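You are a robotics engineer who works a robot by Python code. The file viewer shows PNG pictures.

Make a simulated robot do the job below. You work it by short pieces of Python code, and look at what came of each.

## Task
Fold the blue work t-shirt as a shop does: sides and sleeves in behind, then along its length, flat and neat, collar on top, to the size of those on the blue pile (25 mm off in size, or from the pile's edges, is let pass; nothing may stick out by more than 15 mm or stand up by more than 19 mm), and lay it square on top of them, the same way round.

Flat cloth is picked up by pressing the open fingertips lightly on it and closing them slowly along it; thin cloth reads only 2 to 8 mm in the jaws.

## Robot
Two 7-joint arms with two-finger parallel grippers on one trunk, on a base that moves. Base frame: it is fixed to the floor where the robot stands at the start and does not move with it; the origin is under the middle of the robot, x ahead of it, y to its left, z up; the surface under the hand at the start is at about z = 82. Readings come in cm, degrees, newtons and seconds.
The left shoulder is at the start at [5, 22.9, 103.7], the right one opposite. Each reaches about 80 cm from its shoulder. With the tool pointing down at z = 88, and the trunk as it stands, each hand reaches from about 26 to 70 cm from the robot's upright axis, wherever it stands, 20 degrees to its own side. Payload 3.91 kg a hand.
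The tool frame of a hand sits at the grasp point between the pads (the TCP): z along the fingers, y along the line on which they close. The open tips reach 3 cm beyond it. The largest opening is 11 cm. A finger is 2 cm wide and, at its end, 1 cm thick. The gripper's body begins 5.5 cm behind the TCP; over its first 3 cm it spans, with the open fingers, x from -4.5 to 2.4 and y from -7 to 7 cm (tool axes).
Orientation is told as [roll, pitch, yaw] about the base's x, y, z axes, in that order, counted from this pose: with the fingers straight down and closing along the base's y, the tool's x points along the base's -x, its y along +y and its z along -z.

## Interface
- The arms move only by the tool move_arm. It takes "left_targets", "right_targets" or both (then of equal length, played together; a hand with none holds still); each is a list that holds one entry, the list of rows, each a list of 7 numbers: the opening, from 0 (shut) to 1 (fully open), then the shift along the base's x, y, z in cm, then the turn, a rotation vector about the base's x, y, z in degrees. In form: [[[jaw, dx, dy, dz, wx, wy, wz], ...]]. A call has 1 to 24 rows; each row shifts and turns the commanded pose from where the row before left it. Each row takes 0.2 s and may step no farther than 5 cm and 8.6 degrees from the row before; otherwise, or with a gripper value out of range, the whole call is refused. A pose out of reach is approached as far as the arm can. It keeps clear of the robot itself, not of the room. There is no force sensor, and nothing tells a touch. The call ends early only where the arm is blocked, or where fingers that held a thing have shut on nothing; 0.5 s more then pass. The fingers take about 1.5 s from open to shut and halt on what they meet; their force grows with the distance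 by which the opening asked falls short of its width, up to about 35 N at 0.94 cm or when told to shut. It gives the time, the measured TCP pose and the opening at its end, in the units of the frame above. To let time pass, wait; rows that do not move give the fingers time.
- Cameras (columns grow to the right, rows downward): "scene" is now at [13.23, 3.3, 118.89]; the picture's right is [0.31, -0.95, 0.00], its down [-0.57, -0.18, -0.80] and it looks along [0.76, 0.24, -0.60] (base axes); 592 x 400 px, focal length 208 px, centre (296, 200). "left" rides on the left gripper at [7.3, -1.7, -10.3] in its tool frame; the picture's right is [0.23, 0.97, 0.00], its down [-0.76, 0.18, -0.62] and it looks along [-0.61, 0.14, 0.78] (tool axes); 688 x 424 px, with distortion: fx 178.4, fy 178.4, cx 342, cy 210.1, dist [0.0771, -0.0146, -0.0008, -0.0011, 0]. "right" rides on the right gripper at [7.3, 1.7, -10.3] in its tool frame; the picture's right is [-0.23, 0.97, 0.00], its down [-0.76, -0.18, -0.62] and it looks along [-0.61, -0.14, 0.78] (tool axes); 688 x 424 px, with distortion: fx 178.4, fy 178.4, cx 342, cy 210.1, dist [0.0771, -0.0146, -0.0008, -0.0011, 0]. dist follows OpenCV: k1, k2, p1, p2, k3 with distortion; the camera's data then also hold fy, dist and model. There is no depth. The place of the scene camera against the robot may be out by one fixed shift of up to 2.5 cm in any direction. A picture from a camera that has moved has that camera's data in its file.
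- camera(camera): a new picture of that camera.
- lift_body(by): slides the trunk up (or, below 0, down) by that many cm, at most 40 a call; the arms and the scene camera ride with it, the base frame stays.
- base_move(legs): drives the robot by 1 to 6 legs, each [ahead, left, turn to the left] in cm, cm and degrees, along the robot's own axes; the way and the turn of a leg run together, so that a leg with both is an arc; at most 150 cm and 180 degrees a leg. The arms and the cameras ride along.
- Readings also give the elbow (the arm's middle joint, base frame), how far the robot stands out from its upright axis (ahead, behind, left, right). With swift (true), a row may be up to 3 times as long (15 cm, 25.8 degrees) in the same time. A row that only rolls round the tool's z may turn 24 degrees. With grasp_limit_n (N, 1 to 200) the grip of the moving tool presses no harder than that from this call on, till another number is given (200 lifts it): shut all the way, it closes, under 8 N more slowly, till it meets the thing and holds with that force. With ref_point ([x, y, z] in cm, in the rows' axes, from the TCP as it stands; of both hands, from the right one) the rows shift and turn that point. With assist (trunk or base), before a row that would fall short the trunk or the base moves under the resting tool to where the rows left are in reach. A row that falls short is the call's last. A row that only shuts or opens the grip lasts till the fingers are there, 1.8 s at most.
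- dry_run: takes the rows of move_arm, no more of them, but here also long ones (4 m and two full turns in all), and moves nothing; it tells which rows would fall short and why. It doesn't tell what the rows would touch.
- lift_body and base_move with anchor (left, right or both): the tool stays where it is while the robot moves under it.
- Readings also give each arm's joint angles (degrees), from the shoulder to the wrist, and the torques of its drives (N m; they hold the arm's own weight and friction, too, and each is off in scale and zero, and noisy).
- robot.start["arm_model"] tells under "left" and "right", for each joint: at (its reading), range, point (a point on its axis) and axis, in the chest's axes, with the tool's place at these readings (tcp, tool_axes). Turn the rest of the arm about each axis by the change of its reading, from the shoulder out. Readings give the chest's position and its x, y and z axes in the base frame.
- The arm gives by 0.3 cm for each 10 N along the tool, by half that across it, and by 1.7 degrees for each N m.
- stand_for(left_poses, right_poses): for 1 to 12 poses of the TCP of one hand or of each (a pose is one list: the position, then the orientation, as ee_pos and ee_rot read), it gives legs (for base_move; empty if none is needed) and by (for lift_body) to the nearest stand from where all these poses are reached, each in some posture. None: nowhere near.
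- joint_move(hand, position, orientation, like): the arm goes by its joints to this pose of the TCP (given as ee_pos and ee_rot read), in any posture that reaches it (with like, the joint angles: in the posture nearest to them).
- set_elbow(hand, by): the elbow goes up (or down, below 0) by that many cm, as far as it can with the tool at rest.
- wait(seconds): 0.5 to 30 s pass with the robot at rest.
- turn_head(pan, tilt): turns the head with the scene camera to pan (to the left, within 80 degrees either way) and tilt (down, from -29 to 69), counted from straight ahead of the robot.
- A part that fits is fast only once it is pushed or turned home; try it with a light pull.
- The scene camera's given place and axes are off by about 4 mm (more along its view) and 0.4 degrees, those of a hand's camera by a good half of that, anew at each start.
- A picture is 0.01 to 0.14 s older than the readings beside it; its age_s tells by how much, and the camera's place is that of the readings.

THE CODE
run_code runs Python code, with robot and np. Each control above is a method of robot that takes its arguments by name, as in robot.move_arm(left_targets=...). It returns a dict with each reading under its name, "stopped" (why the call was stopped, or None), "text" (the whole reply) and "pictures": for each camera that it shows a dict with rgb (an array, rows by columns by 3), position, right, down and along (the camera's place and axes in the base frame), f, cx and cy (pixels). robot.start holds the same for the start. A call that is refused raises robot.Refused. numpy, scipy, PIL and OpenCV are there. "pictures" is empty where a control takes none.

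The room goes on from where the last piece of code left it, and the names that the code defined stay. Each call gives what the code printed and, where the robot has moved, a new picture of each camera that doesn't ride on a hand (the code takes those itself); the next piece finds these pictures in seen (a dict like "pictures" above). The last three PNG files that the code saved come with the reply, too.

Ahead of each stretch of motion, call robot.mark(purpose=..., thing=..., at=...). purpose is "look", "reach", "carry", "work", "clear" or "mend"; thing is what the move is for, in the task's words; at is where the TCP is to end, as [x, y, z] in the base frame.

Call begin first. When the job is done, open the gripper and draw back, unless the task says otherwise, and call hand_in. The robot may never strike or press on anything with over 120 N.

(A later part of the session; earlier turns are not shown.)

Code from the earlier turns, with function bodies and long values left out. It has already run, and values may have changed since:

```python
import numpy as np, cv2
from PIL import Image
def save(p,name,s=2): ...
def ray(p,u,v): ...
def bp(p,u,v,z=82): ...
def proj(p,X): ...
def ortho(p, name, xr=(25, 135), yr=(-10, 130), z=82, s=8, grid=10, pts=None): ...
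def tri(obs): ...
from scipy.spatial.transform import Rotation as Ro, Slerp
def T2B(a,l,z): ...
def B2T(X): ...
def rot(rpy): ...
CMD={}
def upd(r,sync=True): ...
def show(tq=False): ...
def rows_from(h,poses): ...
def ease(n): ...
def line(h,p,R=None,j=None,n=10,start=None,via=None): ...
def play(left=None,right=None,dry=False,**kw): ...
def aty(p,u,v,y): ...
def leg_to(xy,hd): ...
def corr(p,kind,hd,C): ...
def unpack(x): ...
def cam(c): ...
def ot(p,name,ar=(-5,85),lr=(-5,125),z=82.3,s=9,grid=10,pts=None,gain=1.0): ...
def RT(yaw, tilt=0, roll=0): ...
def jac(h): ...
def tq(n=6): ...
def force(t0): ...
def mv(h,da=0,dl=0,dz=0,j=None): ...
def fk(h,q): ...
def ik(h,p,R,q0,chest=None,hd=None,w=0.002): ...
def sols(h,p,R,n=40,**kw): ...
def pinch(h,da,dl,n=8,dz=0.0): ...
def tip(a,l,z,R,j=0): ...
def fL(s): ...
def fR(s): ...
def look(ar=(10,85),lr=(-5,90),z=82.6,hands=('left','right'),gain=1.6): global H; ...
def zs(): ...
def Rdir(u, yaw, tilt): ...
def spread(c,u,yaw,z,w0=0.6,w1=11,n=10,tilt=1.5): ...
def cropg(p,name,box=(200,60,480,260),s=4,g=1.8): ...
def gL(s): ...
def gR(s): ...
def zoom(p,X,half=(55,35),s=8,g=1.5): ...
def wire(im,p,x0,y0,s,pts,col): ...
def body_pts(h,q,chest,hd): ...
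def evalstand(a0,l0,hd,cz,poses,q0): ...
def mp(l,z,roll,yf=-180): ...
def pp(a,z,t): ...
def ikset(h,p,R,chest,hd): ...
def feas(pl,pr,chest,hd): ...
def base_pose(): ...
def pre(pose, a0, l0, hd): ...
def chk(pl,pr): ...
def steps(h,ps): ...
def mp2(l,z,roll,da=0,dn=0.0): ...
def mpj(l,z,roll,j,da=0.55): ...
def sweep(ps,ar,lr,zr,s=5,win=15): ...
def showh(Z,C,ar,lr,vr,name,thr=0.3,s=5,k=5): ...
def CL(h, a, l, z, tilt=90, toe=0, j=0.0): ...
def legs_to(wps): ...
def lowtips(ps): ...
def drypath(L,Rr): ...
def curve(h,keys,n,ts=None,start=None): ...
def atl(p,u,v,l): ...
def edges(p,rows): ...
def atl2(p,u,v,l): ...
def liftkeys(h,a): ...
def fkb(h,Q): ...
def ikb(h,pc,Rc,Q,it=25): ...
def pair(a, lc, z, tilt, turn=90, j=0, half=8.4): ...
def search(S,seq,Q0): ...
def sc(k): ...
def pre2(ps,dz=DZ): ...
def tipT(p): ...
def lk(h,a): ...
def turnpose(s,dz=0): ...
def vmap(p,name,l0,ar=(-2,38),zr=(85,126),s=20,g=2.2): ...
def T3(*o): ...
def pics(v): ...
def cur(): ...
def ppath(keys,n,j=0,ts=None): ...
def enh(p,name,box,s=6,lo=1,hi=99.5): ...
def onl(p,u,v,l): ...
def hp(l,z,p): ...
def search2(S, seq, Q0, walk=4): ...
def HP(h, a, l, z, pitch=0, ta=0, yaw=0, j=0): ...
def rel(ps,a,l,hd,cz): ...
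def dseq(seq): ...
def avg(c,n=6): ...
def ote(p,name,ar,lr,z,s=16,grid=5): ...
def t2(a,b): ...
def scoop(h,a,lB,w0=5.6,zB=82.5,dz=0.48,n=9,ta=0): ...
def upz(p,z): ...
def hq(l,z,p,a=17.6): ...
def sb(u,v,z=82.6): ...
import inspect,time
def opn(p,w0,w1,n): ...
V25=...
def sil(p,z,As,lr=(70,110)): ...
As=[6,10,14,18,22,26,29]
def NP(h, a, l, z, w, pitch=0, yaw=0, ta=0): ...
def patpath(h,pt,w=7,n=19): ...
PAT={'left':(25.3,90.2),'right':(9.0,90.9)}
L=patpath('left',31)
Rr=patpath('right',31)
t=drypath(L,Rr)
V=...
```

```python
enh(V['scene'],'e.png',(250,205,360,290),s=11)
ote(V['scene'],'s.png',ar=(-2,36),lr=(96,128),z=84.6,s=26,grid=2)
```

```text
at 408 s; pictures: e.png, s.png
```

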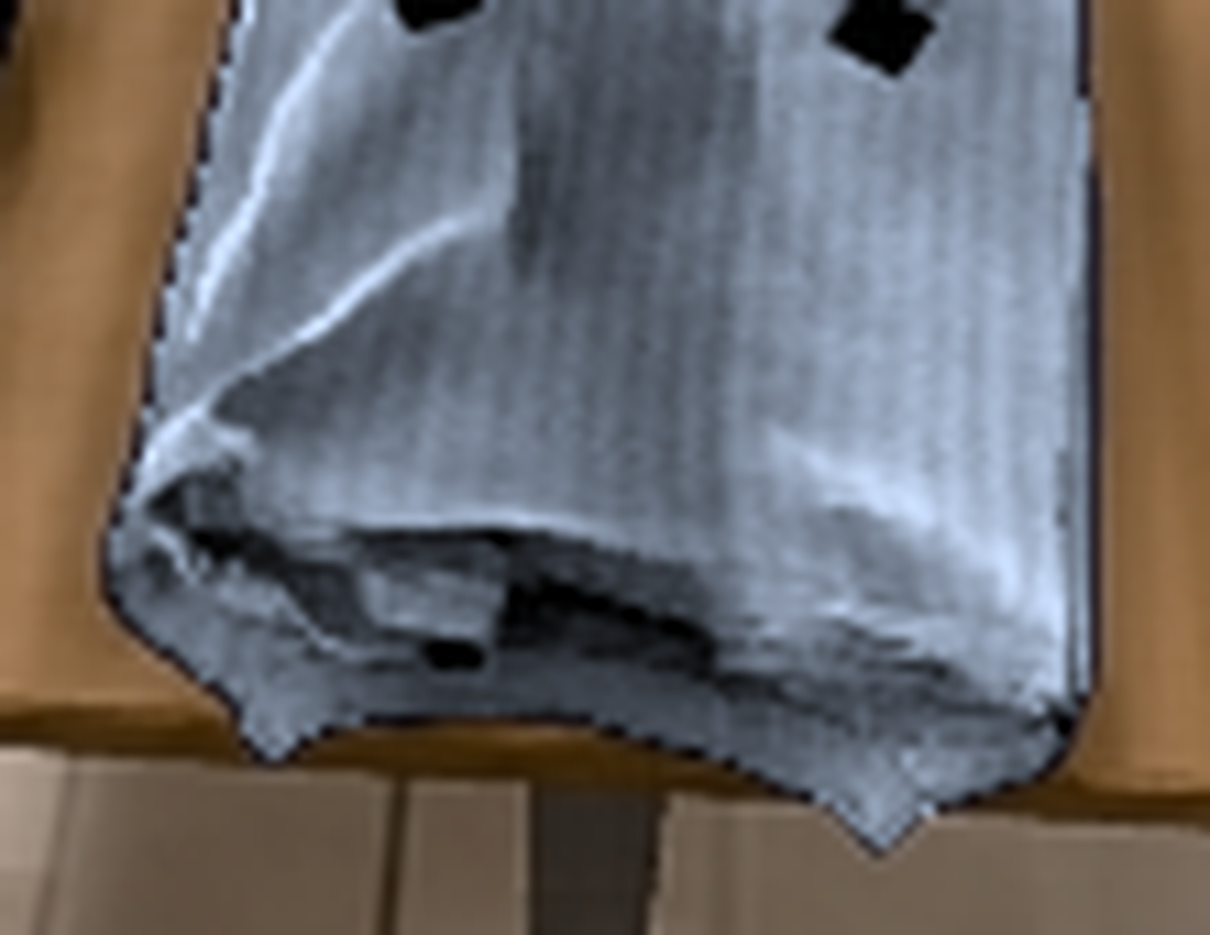

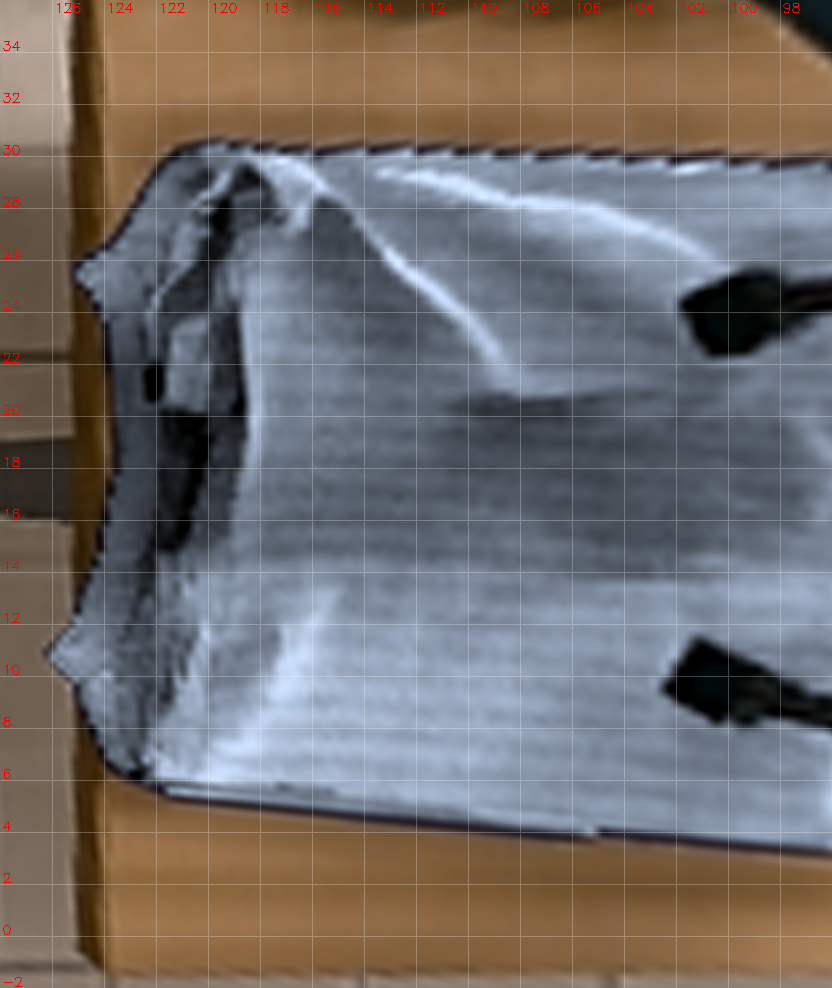

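```python
L=curve('left',[NP('left',25.5,91.5,87.5,6.5,29,-2.5),NP('left',27.2,102,89,3.5,14,-2),NP('left',28.7,110.8,87.3,1.3,2,-2),NP('left',28.7,111.5,84.5,1.3,0,-2)],16,ts=[0,.2,.5,.8,1])
Rr=curve('right',[NP('right',9.0,92.2,87.5,7,29,-2.5),NP('right',9.6,103,89,7,14,-3),NP('right',10.4,111.8,87.3,7,2,-4),NP('right',10.5,112.5,84.0,7,0,-4)],16,ts=[0,.2,.5,.8,1])
print(steps('left',L),steps('right',Rr)); t=drypath(L,Rr); print(t); chk(L,Rr)
if t.startswith('every'):
    robot.mark(purpose='reach',thing='blue work t-shirt: hem corner',at=[float(x) for x in L[-1][0]])
    r=play(L,Rr); np.set_printoptions(precision=2); show()
    V={c:avg(c) for c in('scene','left','right')}; V27=V
    for c in('left','right'):
        q=dict(V[c]); q['rgb']=np.clip(q['rgb'][::-1,::-1]*1.6,0,255); save(q,c[0]+'.png')
    for z in(84,85,86): print(z,{c:sil(V[c],z,As,(60,110)).round(1).tolist() for c in V})
```

```text
(np.float64(3.15), np.float64(3.9)) (np.float64(3.22), np.float64(3.9))
every row is in reach
arm gap [1, 2, 2, 3, 3, 3, 3, 3]
left T [ 28.62 111.57  87.48] cmd [ 28.7 111.5  87.5] rot [0.1, 0.1, -88.6] w 1.33 q [43.9, 16.9, -55.9, 79.3, 43.9, -95.0, 43.5] elb [83.3, 133.01, 105.4] 
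right T [ 10.52 112.58  87.07] cmd [ 10.5 112.5  87. ] rot [-0.2, -0.2, -90.7] w 6.91 q [50.7, 20.9, -70.0, 82.1, 53.4, -88.4, 60.5] elb [21.1, 126.38, 108.1] 
t 415.0 base [51.13, 157.2, -85.7] chest [50.94, 157.22, 126.36] out [53.0, 30.0, 38.0, 39.0] stopped None
84 {'scene': [85.6, 90.9, 90.2, 90.2, 89.4, 89.5, 87.0], 'left': [60.1, 60.1, 60.1, 60.1, 60.1, 60.1, 60.1], 'right': [60.1, 60.1, 60.1, 60.1, 60.1, 60.1, 60.1]}
85 {'scene': [86.3, 91.9, 91.3, 91.2, 90.5, 90.6, 87.9], 'left': [60.1, 60.1, 60.1, 60.1, 60.1, 60.1, 60.1], 'right': [60.1, 60.1, 60.1, 60.1, 60.1, 60.1, 60.1]}
86 {'scene': [87.2, 92.8, 92.3, 92.3, 91.5, 91.7, 88.9], 'left': [60.1, 60.1, 60.1, 60.1, 60.1, 60.1, 60.1], 'right': [60.1, 60.1, 60.1, 60.1, 60.1, 60.1, 60.1]}
at 415 s; pictures: scene, l.png, r.png
```

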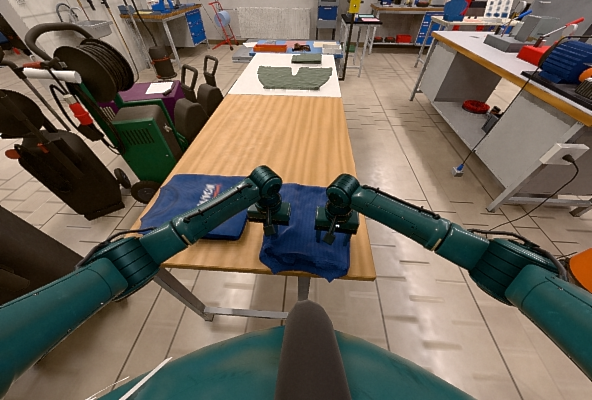

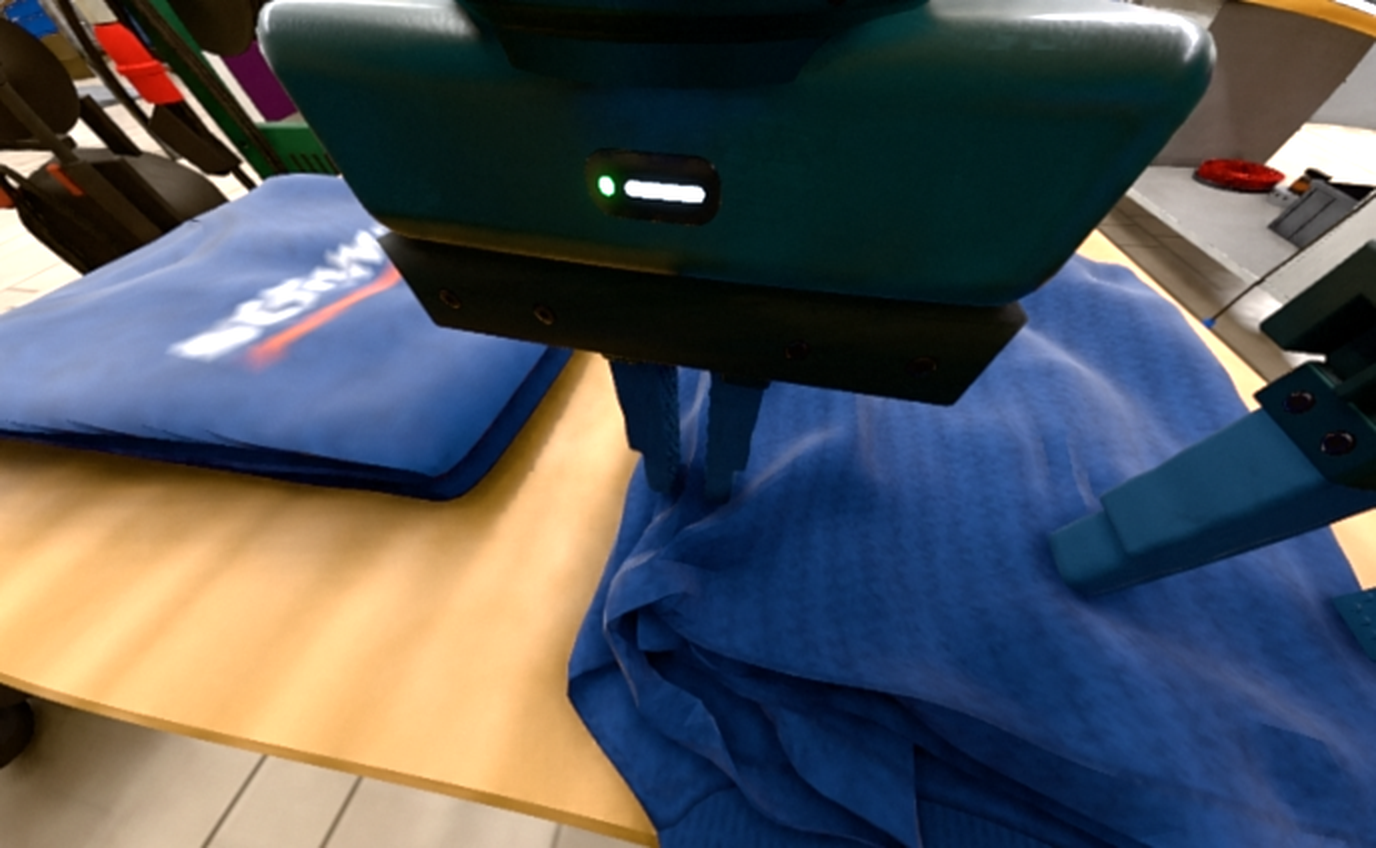

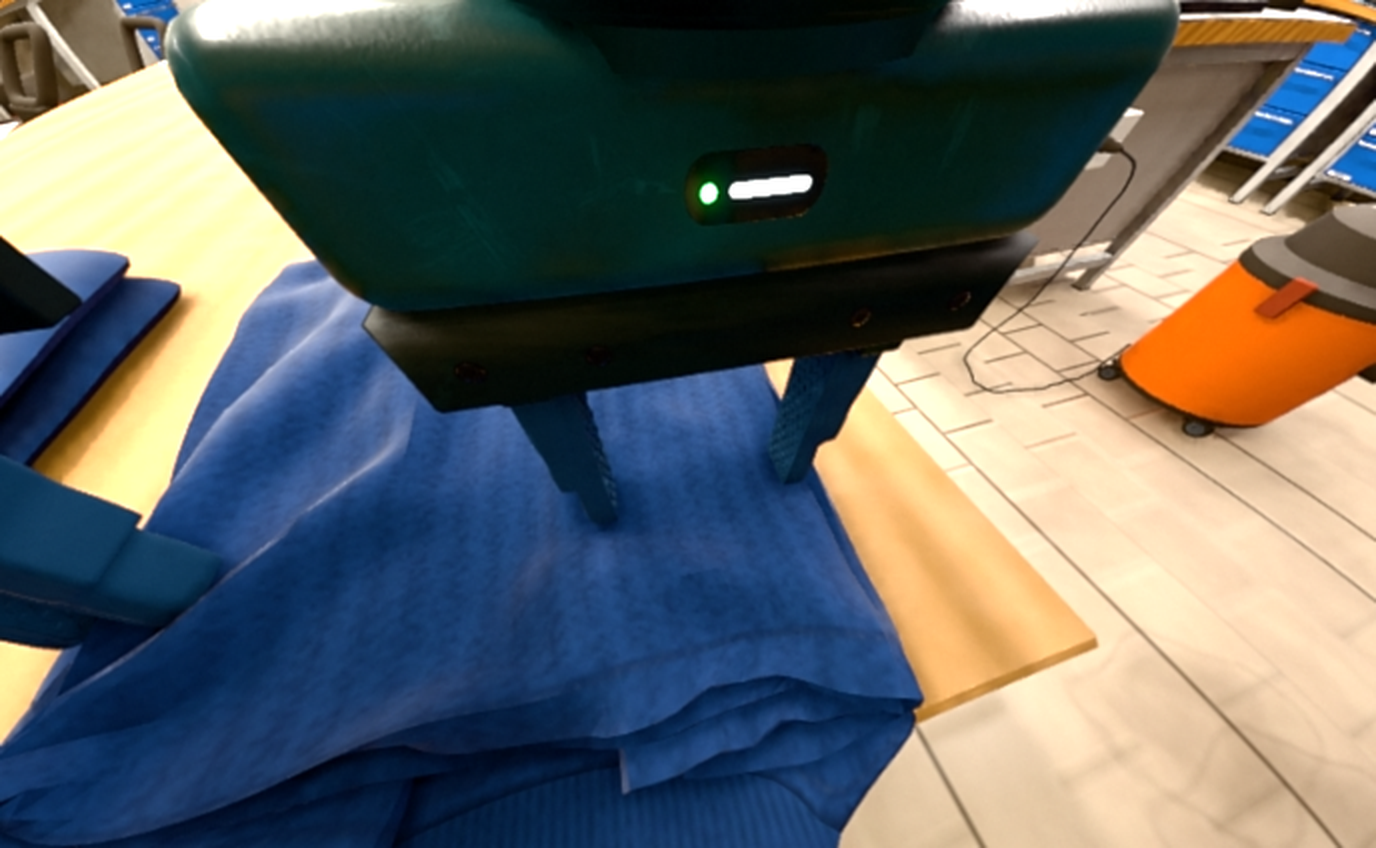

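```python
q=dict(V['left']); q['rgb']=q['rgb'][::-1,::-1]; enh(q,'l.png',(260,210,480,424),s=5)
a=ote(V['left'],None,(18,34),(108,124),85,s=48,grid=1)
b=ote(V25['left'],None,(18,34),(108,124),85,s=48,grid=1)
Image.fromarray(np.hstack([a,b])).save('m.png')
for c in V: print(c,B2T(np.array(V[c]['position'])).round(1))
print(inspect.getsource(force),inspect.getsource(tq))
```

```text
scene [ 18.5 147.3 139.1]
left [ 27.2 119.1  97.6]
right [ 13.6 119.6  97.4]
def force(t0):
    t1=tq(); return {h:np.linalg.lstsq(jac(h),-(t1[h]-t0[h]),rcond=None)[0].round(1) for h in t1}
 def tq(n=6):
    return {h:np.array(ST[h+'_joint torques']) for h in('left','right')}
at 415 s; pictures: l.png, m.png
```

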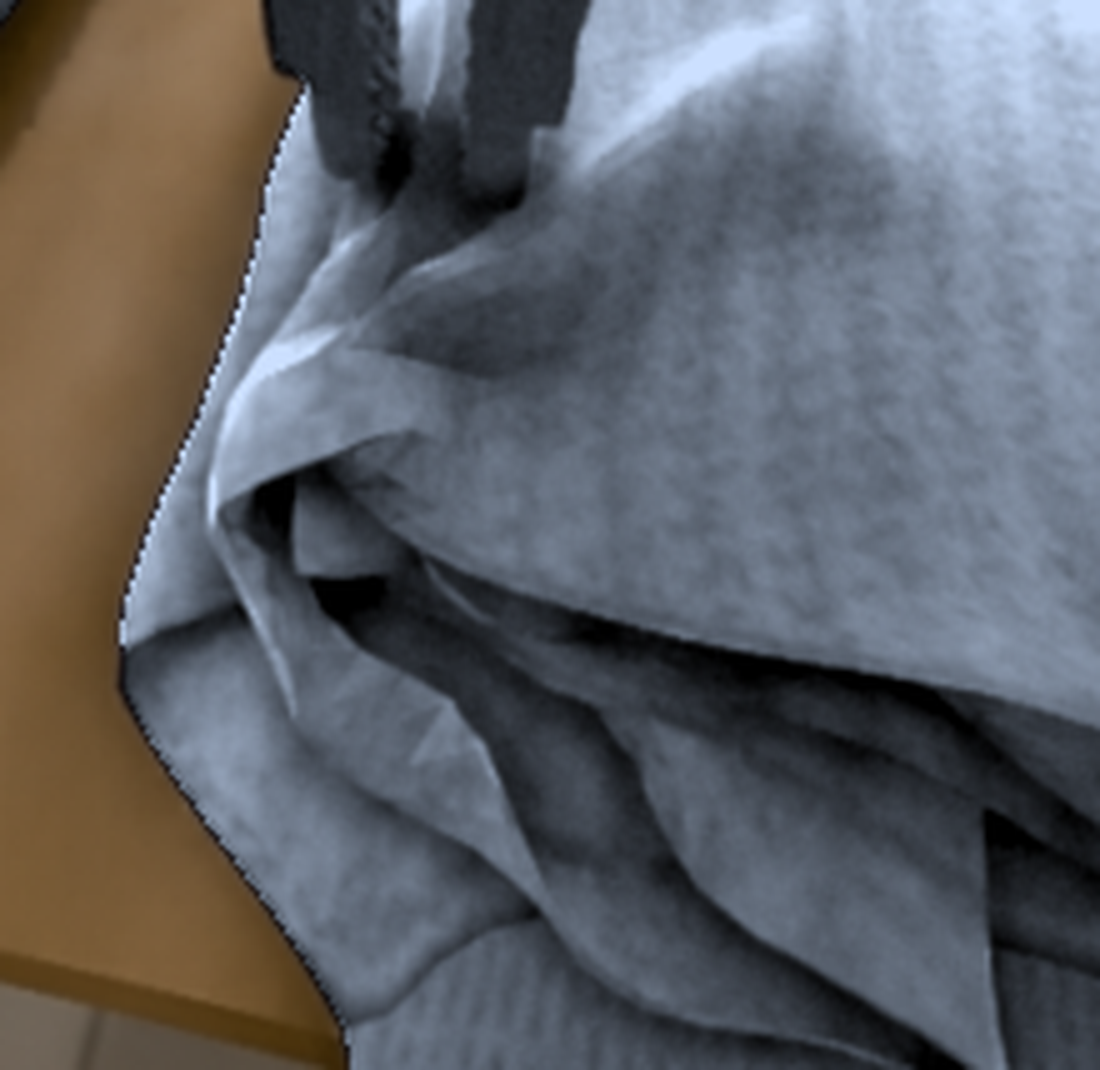

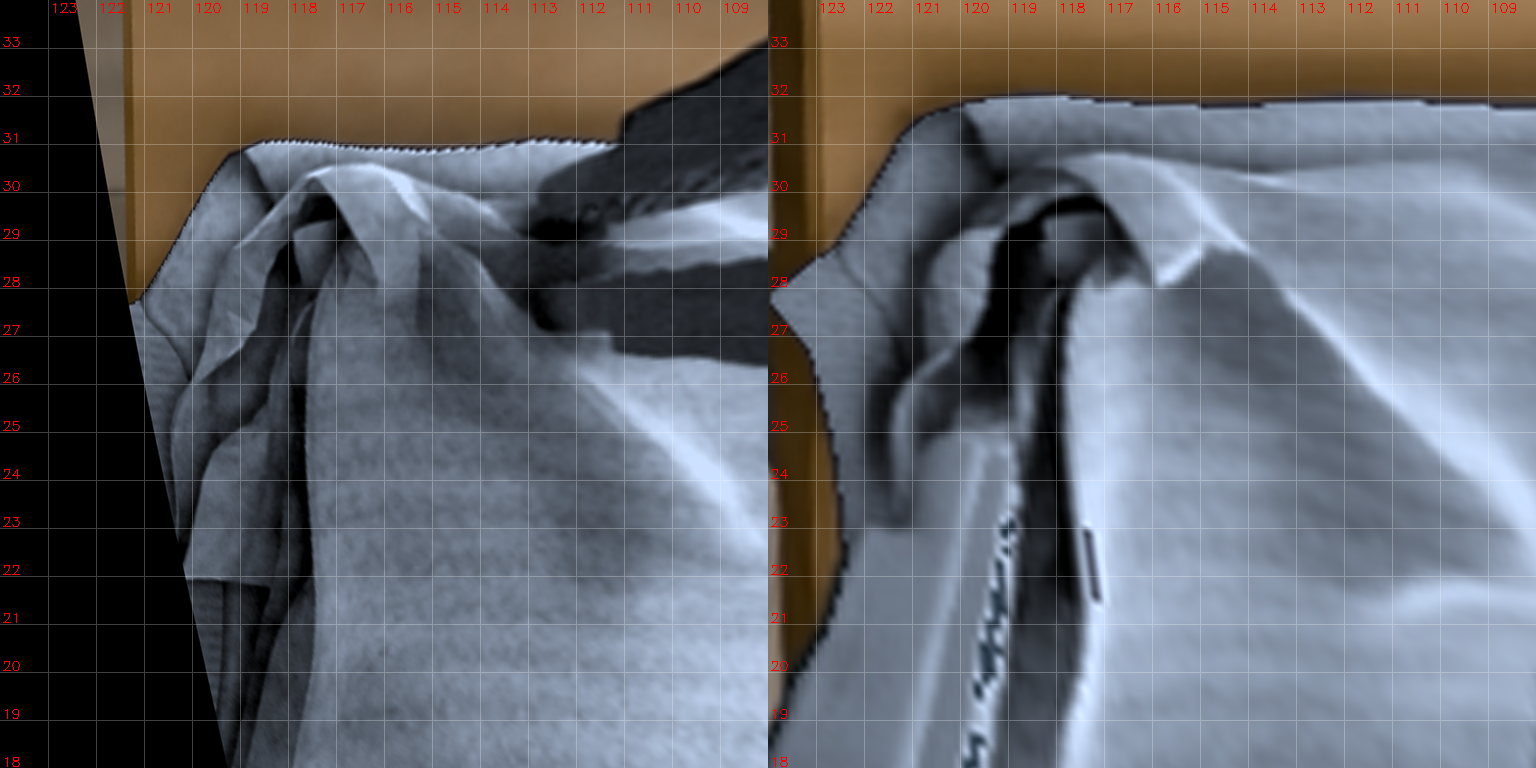

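```python
T0=tq()
n=11
Rr=[NP('right',10.5,112.5,z,7,0,-4) for z in [83.8,83.7]+[83.7]*n]
L=[CMD['left']]*2+curve('left',[NP('left',28.9,114,84.45,1.3,0,-2),NP('left',29.6,117.3,84.3,1.3,0,-2)],n)
L=[tuple(p) for p in L]
t=drypath(L,Rr); print(t)
robot.mark(purpose='work',thing='blue work t-shirt: smooth the hem corner',at=[float(x) for x in L[-1][0]])
r=play(L,Rr); show(); print(force(T0))
V={c:avg(c) for c in('scene','left','right')}; V28=V
for c in('left','right'):
    q=dict(V[c]); q['rgb']=np.clip(q['rgb'][::-1,::-1]*1.8,0,255); save(q,c[0]+'.png')
q=dict(V['left']); q['rgb']=q['rgb'][::-1,::-1]; enh(q,'e.png',(260,170,480,384),s=5)
```

```text
every row is in reach
left T [ 29.53 117.38  87.37] cmd [ 29.6 117.3  87.3] rot [0.2, 0.1, -88.6] w 1.33 q [37.9, 23.7, -57.3, 94.7, 43.8, -97.4, 50.6] elb [86.49, 136.29, 104.02] 
right T [ 10.48 112.58  86.74] cmd [ 10.5 112.5  86.7] rot [-0.2, -0.2, -90.7] w 6.91 q [50.6, 20.8, -70.1, 81.6, 53.2, -88.1, 60.3] elb [21.2, 126.4, 108.0] 
t 420.3 base [51.13, 157.2, -85.7] chest [50.94, 157.22, 126.33] out [52.0, 30.0, 41.0, 39.0] stopped None
{'left': array([ 3.1, -3.5,  0.5]), 'right': array([-0.6, -1.3,  1.4])}
at 421 s; pictures: scene, l.png, r.png, e.png
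```

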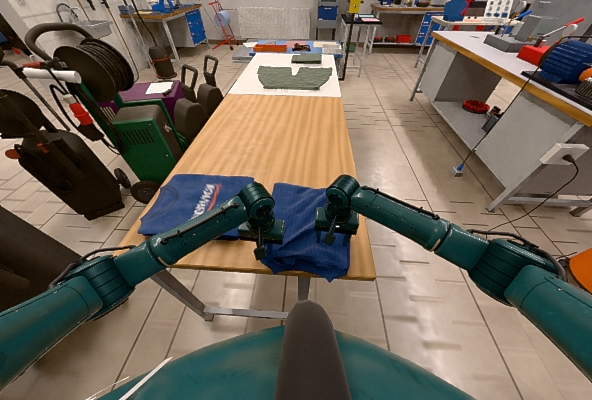

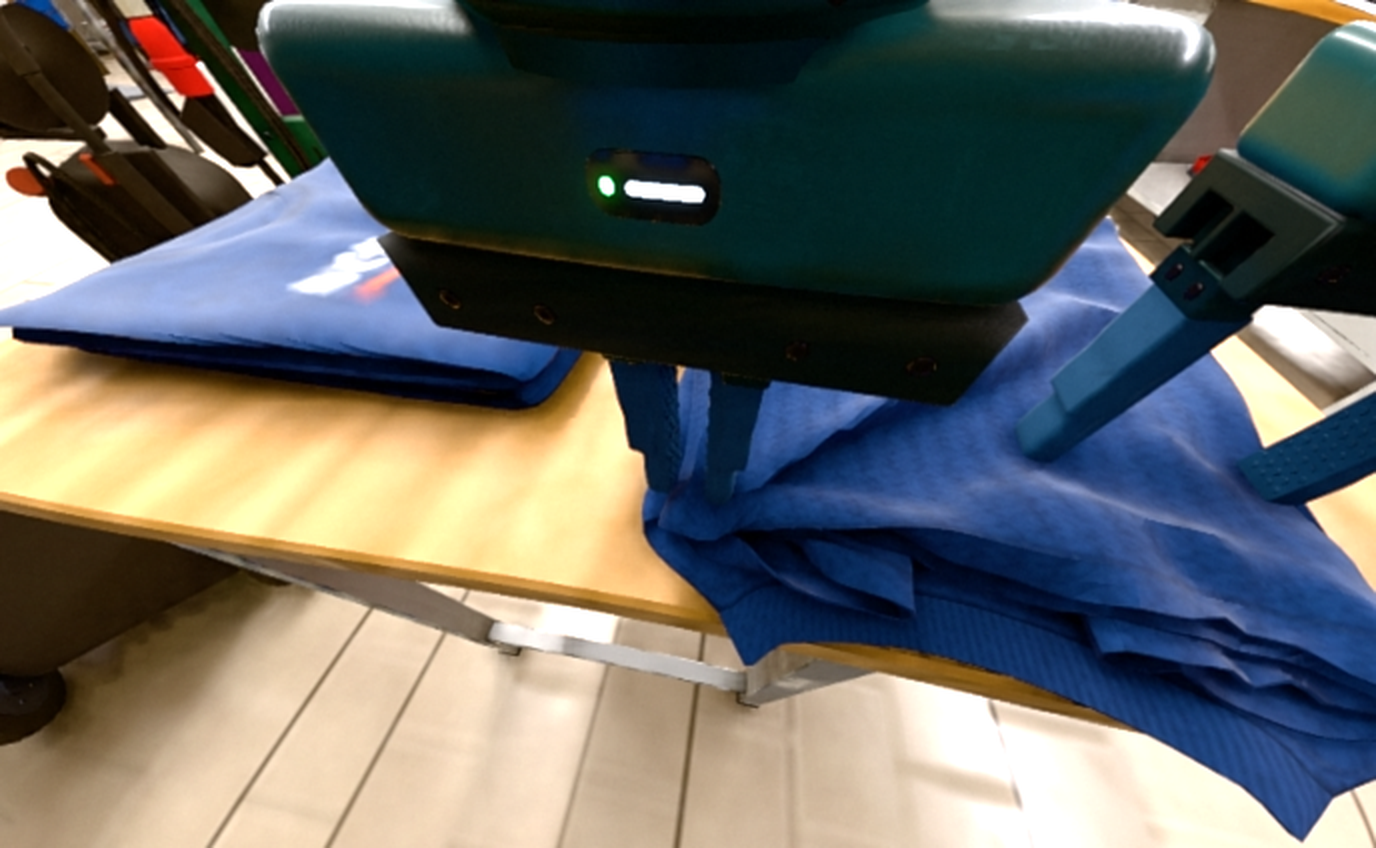

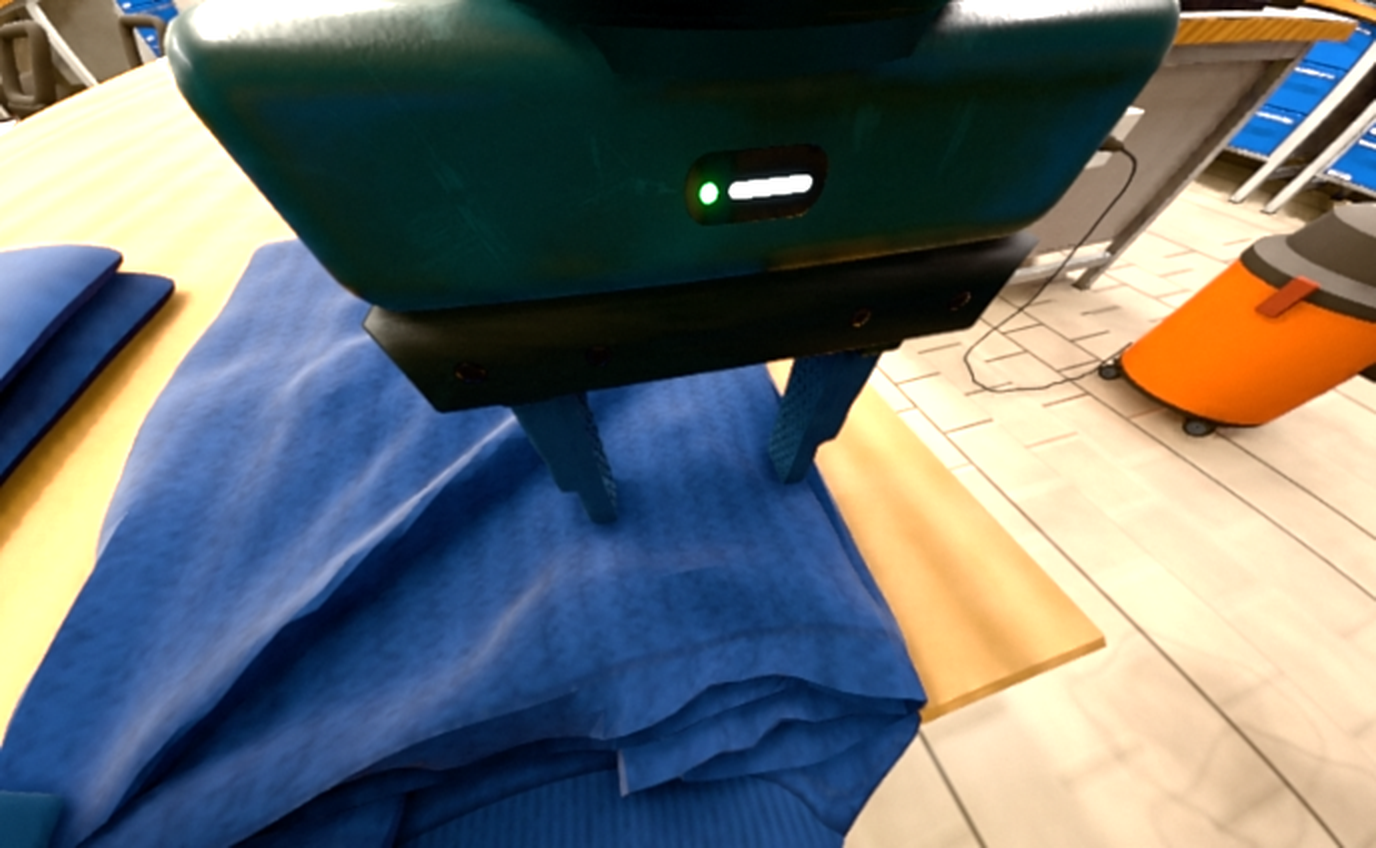

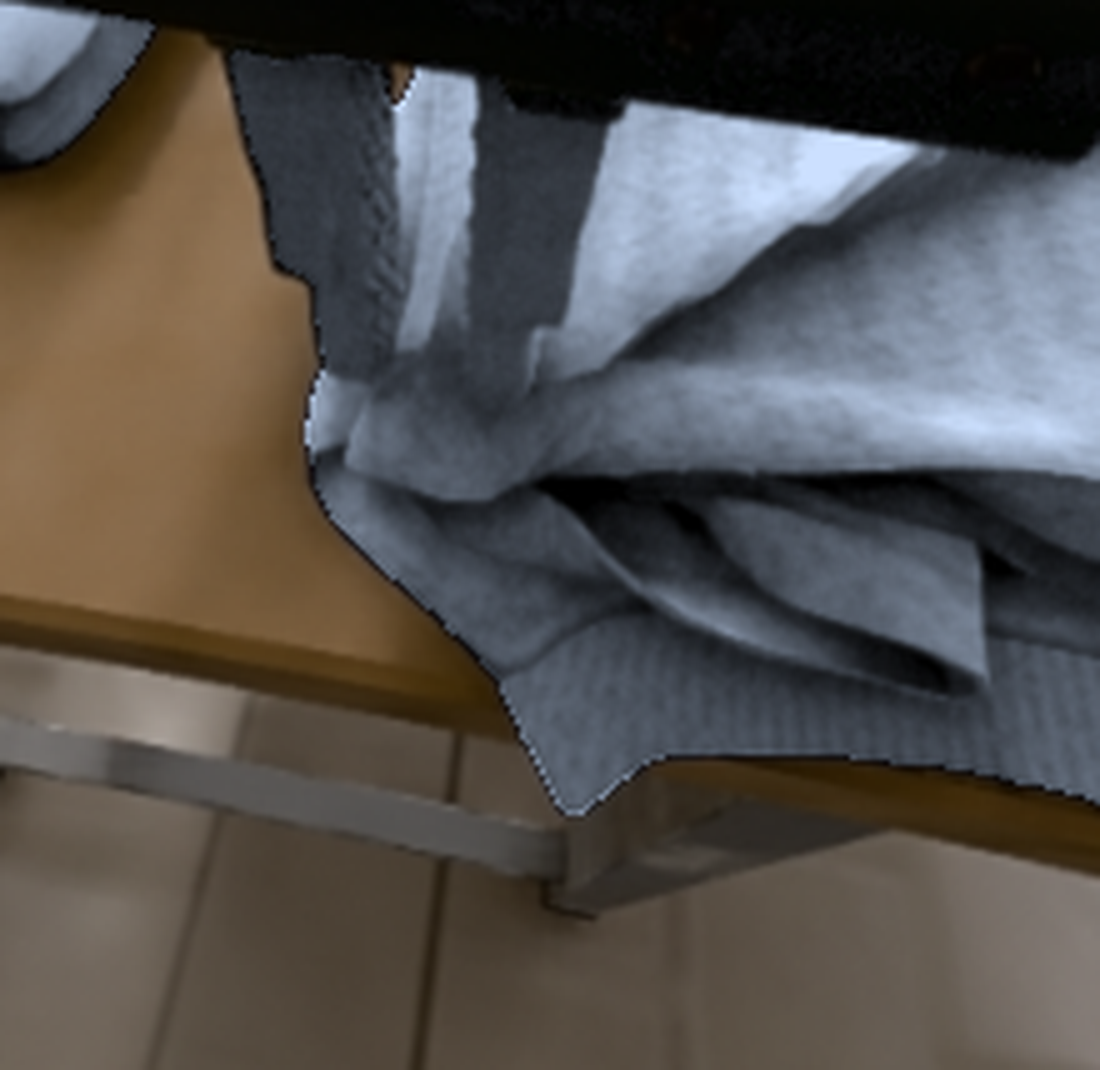

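```python
L=curve('left',[NP('left',29.5,117.2,86.8,1.6,0,-2),NP('left',28,115.5,89,4.5,0,-3),NP('left',26.4,113.5,88,7,0,-4)],8)
t=drypath(L,[tuple(CMD['right'])]*8); print(t)
robot.mark(purpose='reach',thing='blue work t-shirt: press beside the hem',at=[float(x) for x in L[-1][0]])
r=play(L,None); show()
V={c:avg(c) for c in('scene','left','right')}; V29=V
for c in('left','right'):
    q=dict(V[c]); q['rgb']=np.clip(q['rgb'][::-1,::-1]*1.8,0,255); save(q,c[0]+'.png')
a=ote(V['left'],None,(2,34),(104,126),84.5,s=28,grid=2)
b=ote(V['scene'],None,(2,34),(86,126),84.5,s=28,grid=2)
Image.fromarray(np.hstack([a,b])).save('m.png')
```

```text
every row is in reach
left T [ 26.36 113.52  91.02] cmd [ 26.4 113.5  91. ] rot [0.2, 0.2, -90.5] w 6.97 q [45.3, 16.3, -56.6, 86.6, 45.6, -100.9, 47.7] elb [82.99, 132.49, 105.79] 
right T [ 10.49 112.58  86.75] cmd [ 10.5 112.5  86.7] rot [-0.2, -0.2, -90.7] w 6.91 q [50.6, 20.8, -70.1, 81.6, 53.2, -88.1, 60.3] elb [21.2, 126.4, 108.0] 
t 424.2 base [51.13, 157.2, -85.7] chest [50.94, 157.22, 126.33] out [51.0, 30.0, 37.0, 39.0] stopped None
at 424 s; pictures: scene, l.png, r.png, m.png
```

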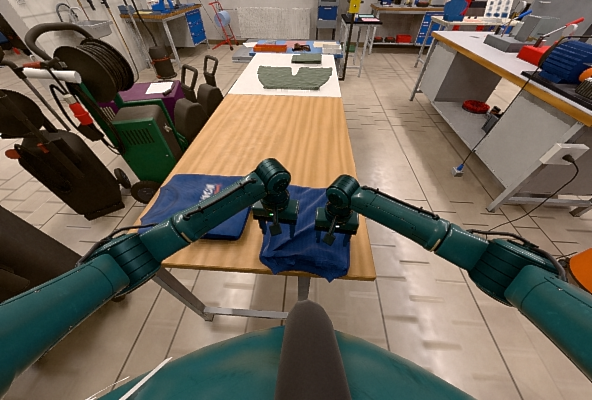

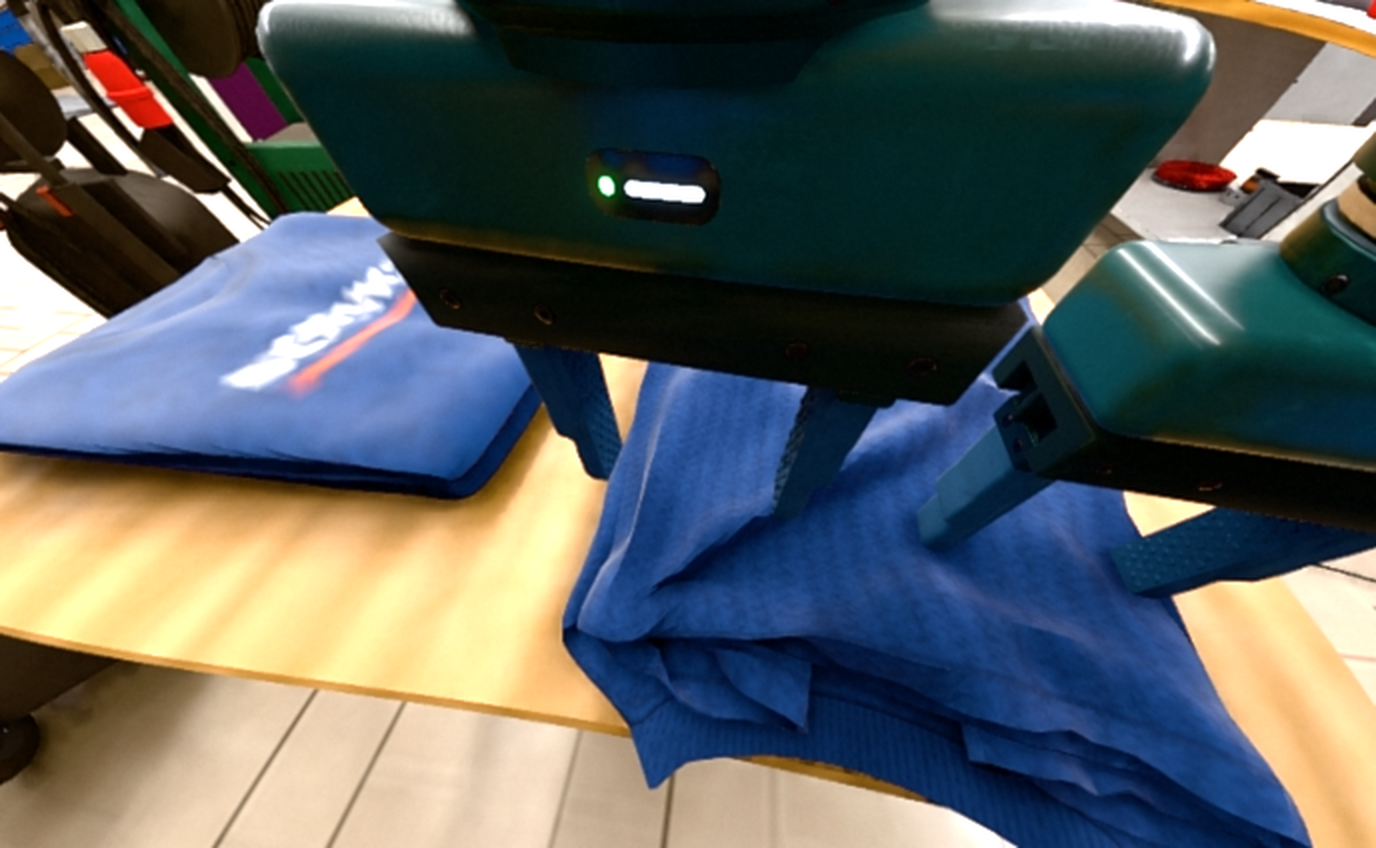

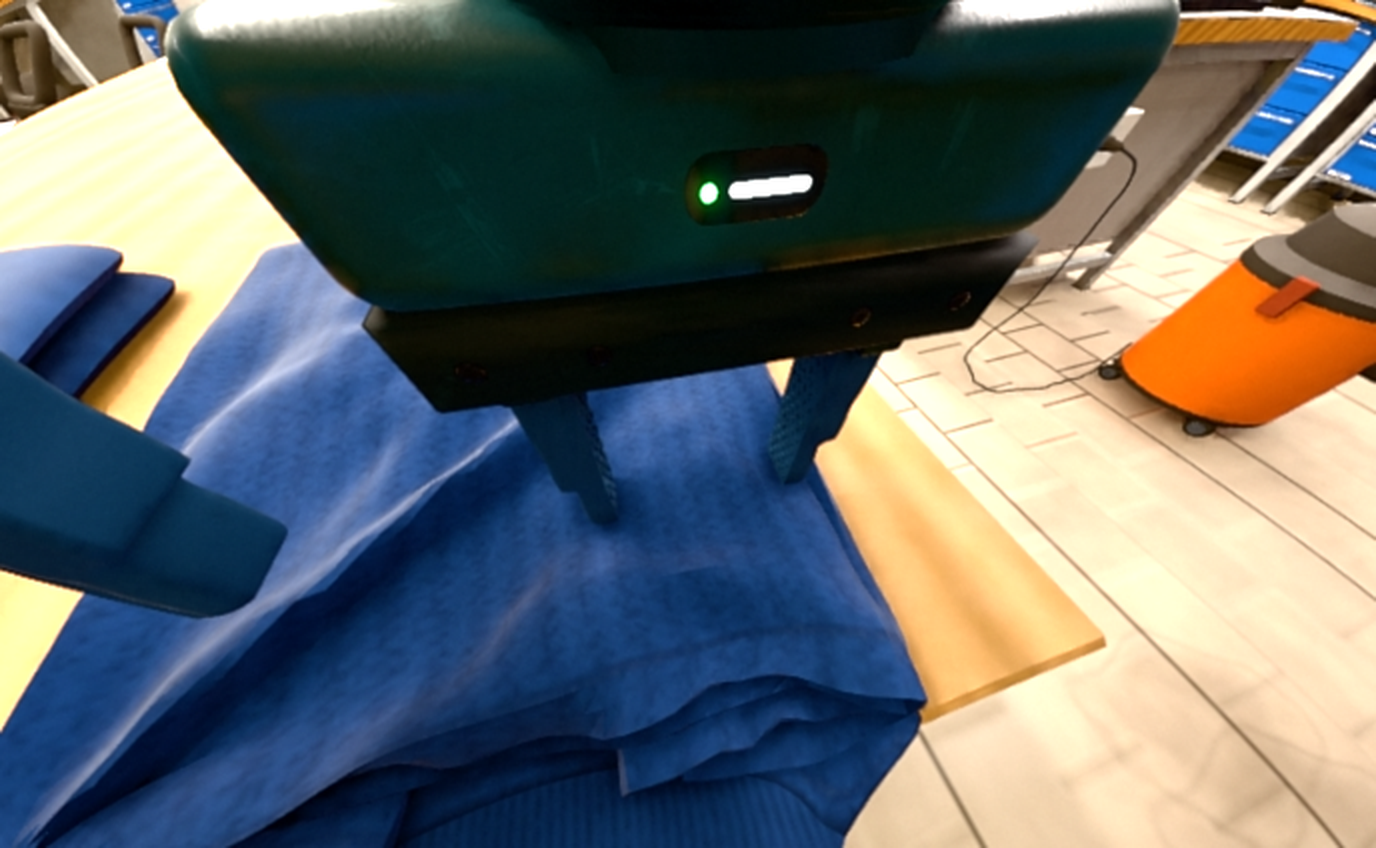

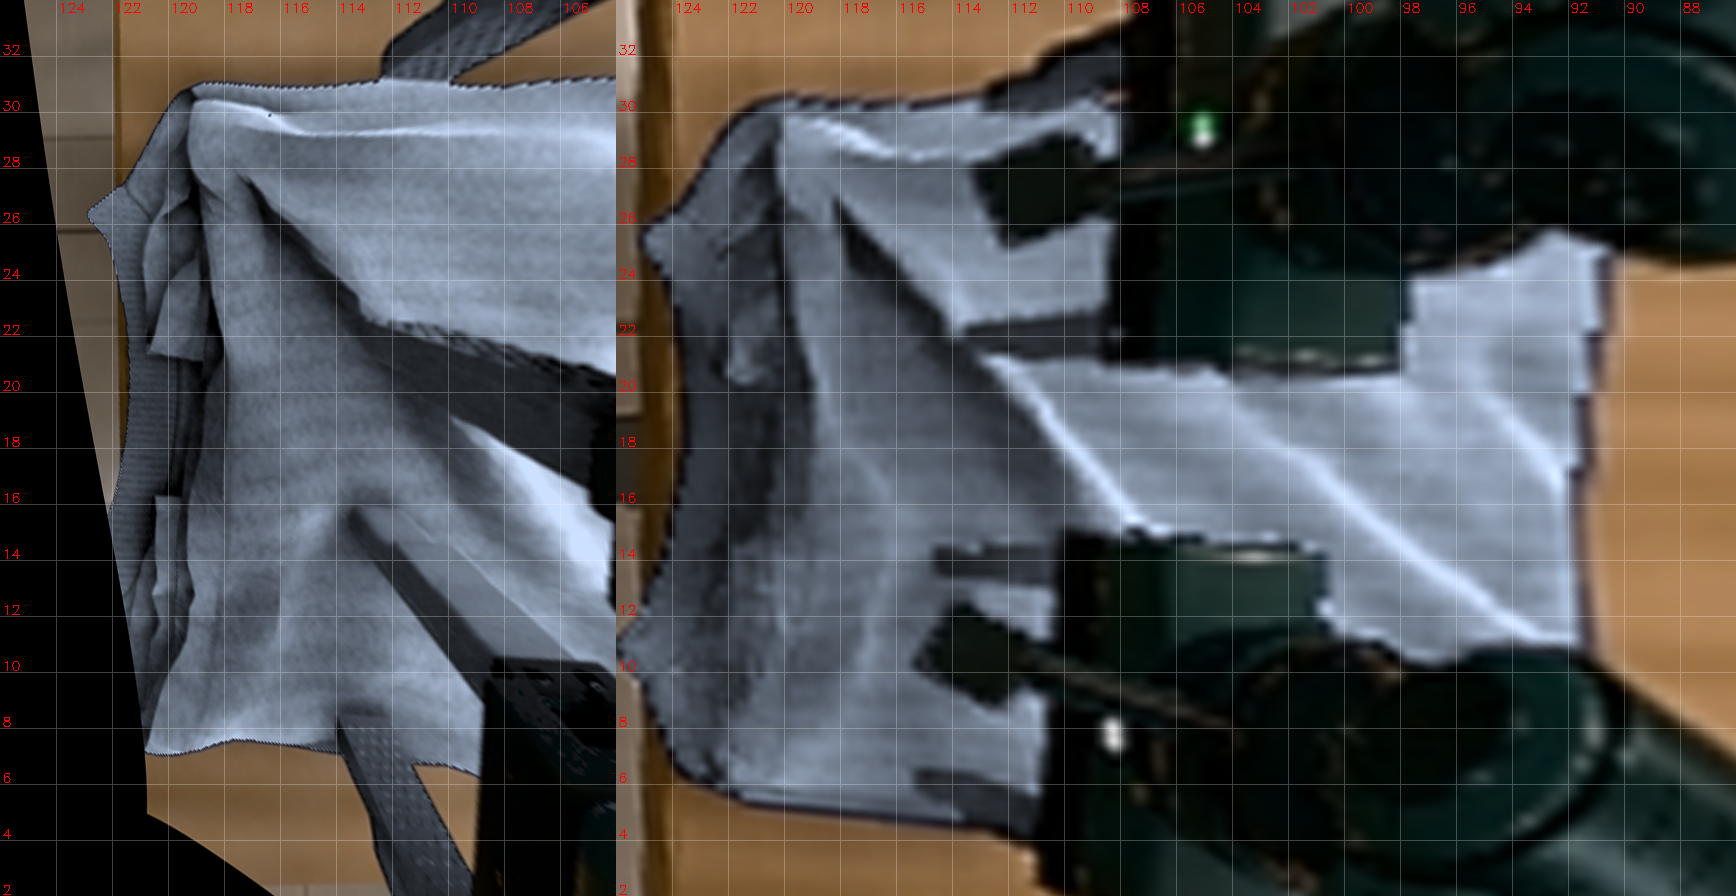

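```python
T0=tq()
L=curve('left',[NP('left',27.2,113.3,86,2.2,0,-4),NP('left',27.3,113.3,83.5,2.0,0,-4)],8,ts=[0,.55,1])
Rr=[NP('right',10.5,112.5,z,7,0,-4) for z in [83.7]*5+[83.6,83.5,83.4]]
robot.mark(purpose='work',thing='blue work t-shirt: slide it to the table end',at=[float(x) for x in NP('left',27.3,118.5,83.5,2,0,-1)[0]])
r=play(L,Rr); show(); print(force(T0))
```

```text
left T [ 27.25 113.3   86.54] cmd [ 27.3 113.3  86.5] rot [0.1, 0.2, -90.4] w 1.98 q [42.4, 16.6, -57.9, 81.6, 43.3, -94.5, 44.7] elb [83.11, 133.61, 104.67] 
right T [ 10.48 112.55  86.47] cmd [ 10.5 112.5  86.4] rot [-0.2, -0.2, -90.7] w 6.91 q [50.4, 20.7, -70.1, 81.2, 53.0, -87.7, 60.1] elb [21.19, 126.48, 107.89] 
t 426.4 base [51.13, 157.2, -85.7] chest [50.93, 157.23, 126.33] out [52.0, 30.0, 37.0, 39.0] stopped None
{'left': array([ 1.4, -1. ,  1.5]), 'right': array([-0. , -0.2,  0.5])}
at 426 s; pictures: scene
```

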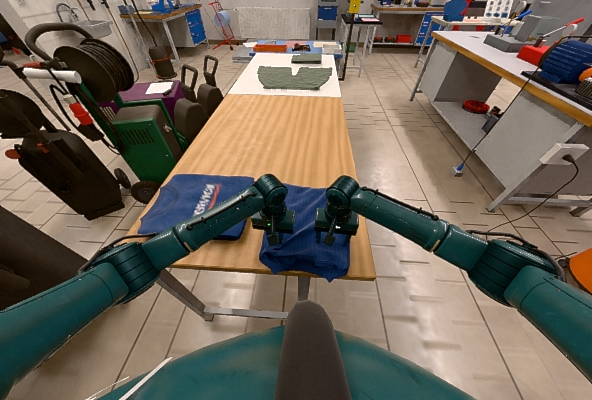

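```python
r=play([NP('left',27.3,113.3,83.2,2.0,0,-4)],[NP('right',10.5,112.5,83.15,7,0,-4)]); show(); print(force(T0))
```

```text
left T [ 27.22 113.31  86.31] cmd [ 27.3 113.3  86.2] rot [0.1, 0.2, -90.4] w 1.98 q [42.2, 16.5, -58.0, 81.3, 43.1, -94.1, 44.6] elb [83.01, 133.61, 104.69] 
right T [ 10.47 112.54  86.29] cmd [ 10.5  112.5   86.15] rot [-0.2, -0.2, -90.7] w 6.91 q [50.2, 20.6, -70.2, 81.0, 52.9, -87.4, 60.0] elb [21.3, 126.5, 107.9] 
t 426.9 base [51.13, 157.2, -85.7] chest [50.93, 157.25, 126.34] out [51.0, 30.0, 37.0, 39.0] stopped None
{'left': array([ 1.5, -1.2,  2.2]), 'right': array([-0.2, -1.2,  4.1])}
at 427 s; pictures: scene
```

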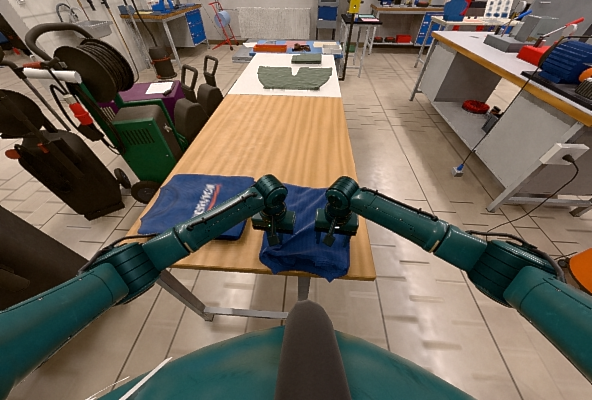

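```python
def sl(s): return NP('left',27.3,113.3+5.2*s,83.1,2.0,0,-4+3*s),NP('right',10.5,112.5+4.3*s,83.15,7,0,-4+3*s)
ps=[sl(s) for s in(0,0.05,0.15,0.28,0.4,0.47,0.5)]
r=play([p[0] for p in ps],[p[1] for p in ps]); show(); print(force(T0))
V={c:avg(c) for c in('scene','left','right')}; V30=V
a=ote(V['scene'],None,(2,34),(108,130),83,s=28,grid=2)
b=ote(V29['scene'],None,(2,34),(108,130),83,s=28,grid=2)
Image.fromarray(np.hstack([a,b])).save('m.png')
for c in('left',):
    q=dict(V[c]); q['rgb']=np.clip(q['rgb'][::-1,::-1]*1.8,0,255); save(q,c[0]+'.png')
```

```text
left T [ 27.24 115.86  86.26] cmd [ 27.3 115.9  86.1] rot [-0.1, 0.0, -89.3] w 1.98 q [39.1, 18.8, -57.9, 88.1, 42.1, -95.6, 48.8] elb [84.1, 135.1, 103.79] 
right T [ 10.54 114.68  86.27] cmd [ 10.5  114.65  86.15] rot [-0.1, 0.1, -89.1] w 6.91 q [49.6, 22.7, -72.0, 86.2, 53.4, -87.7, 61.9] elb [20.19, 126.91, 107.7] 
t 428.7 base [51.13, 157.2, -85.7] chest [50.94, 157.23, 126.28] out [49.0, 30.0, 38.0, 40.0] stopped None
{'left': array([ 4.6, -3.4,  1.9]), 'right': array([3. , 0.4, 3.6])}
at 429 s; pictures: scene, m.png, l.png
```

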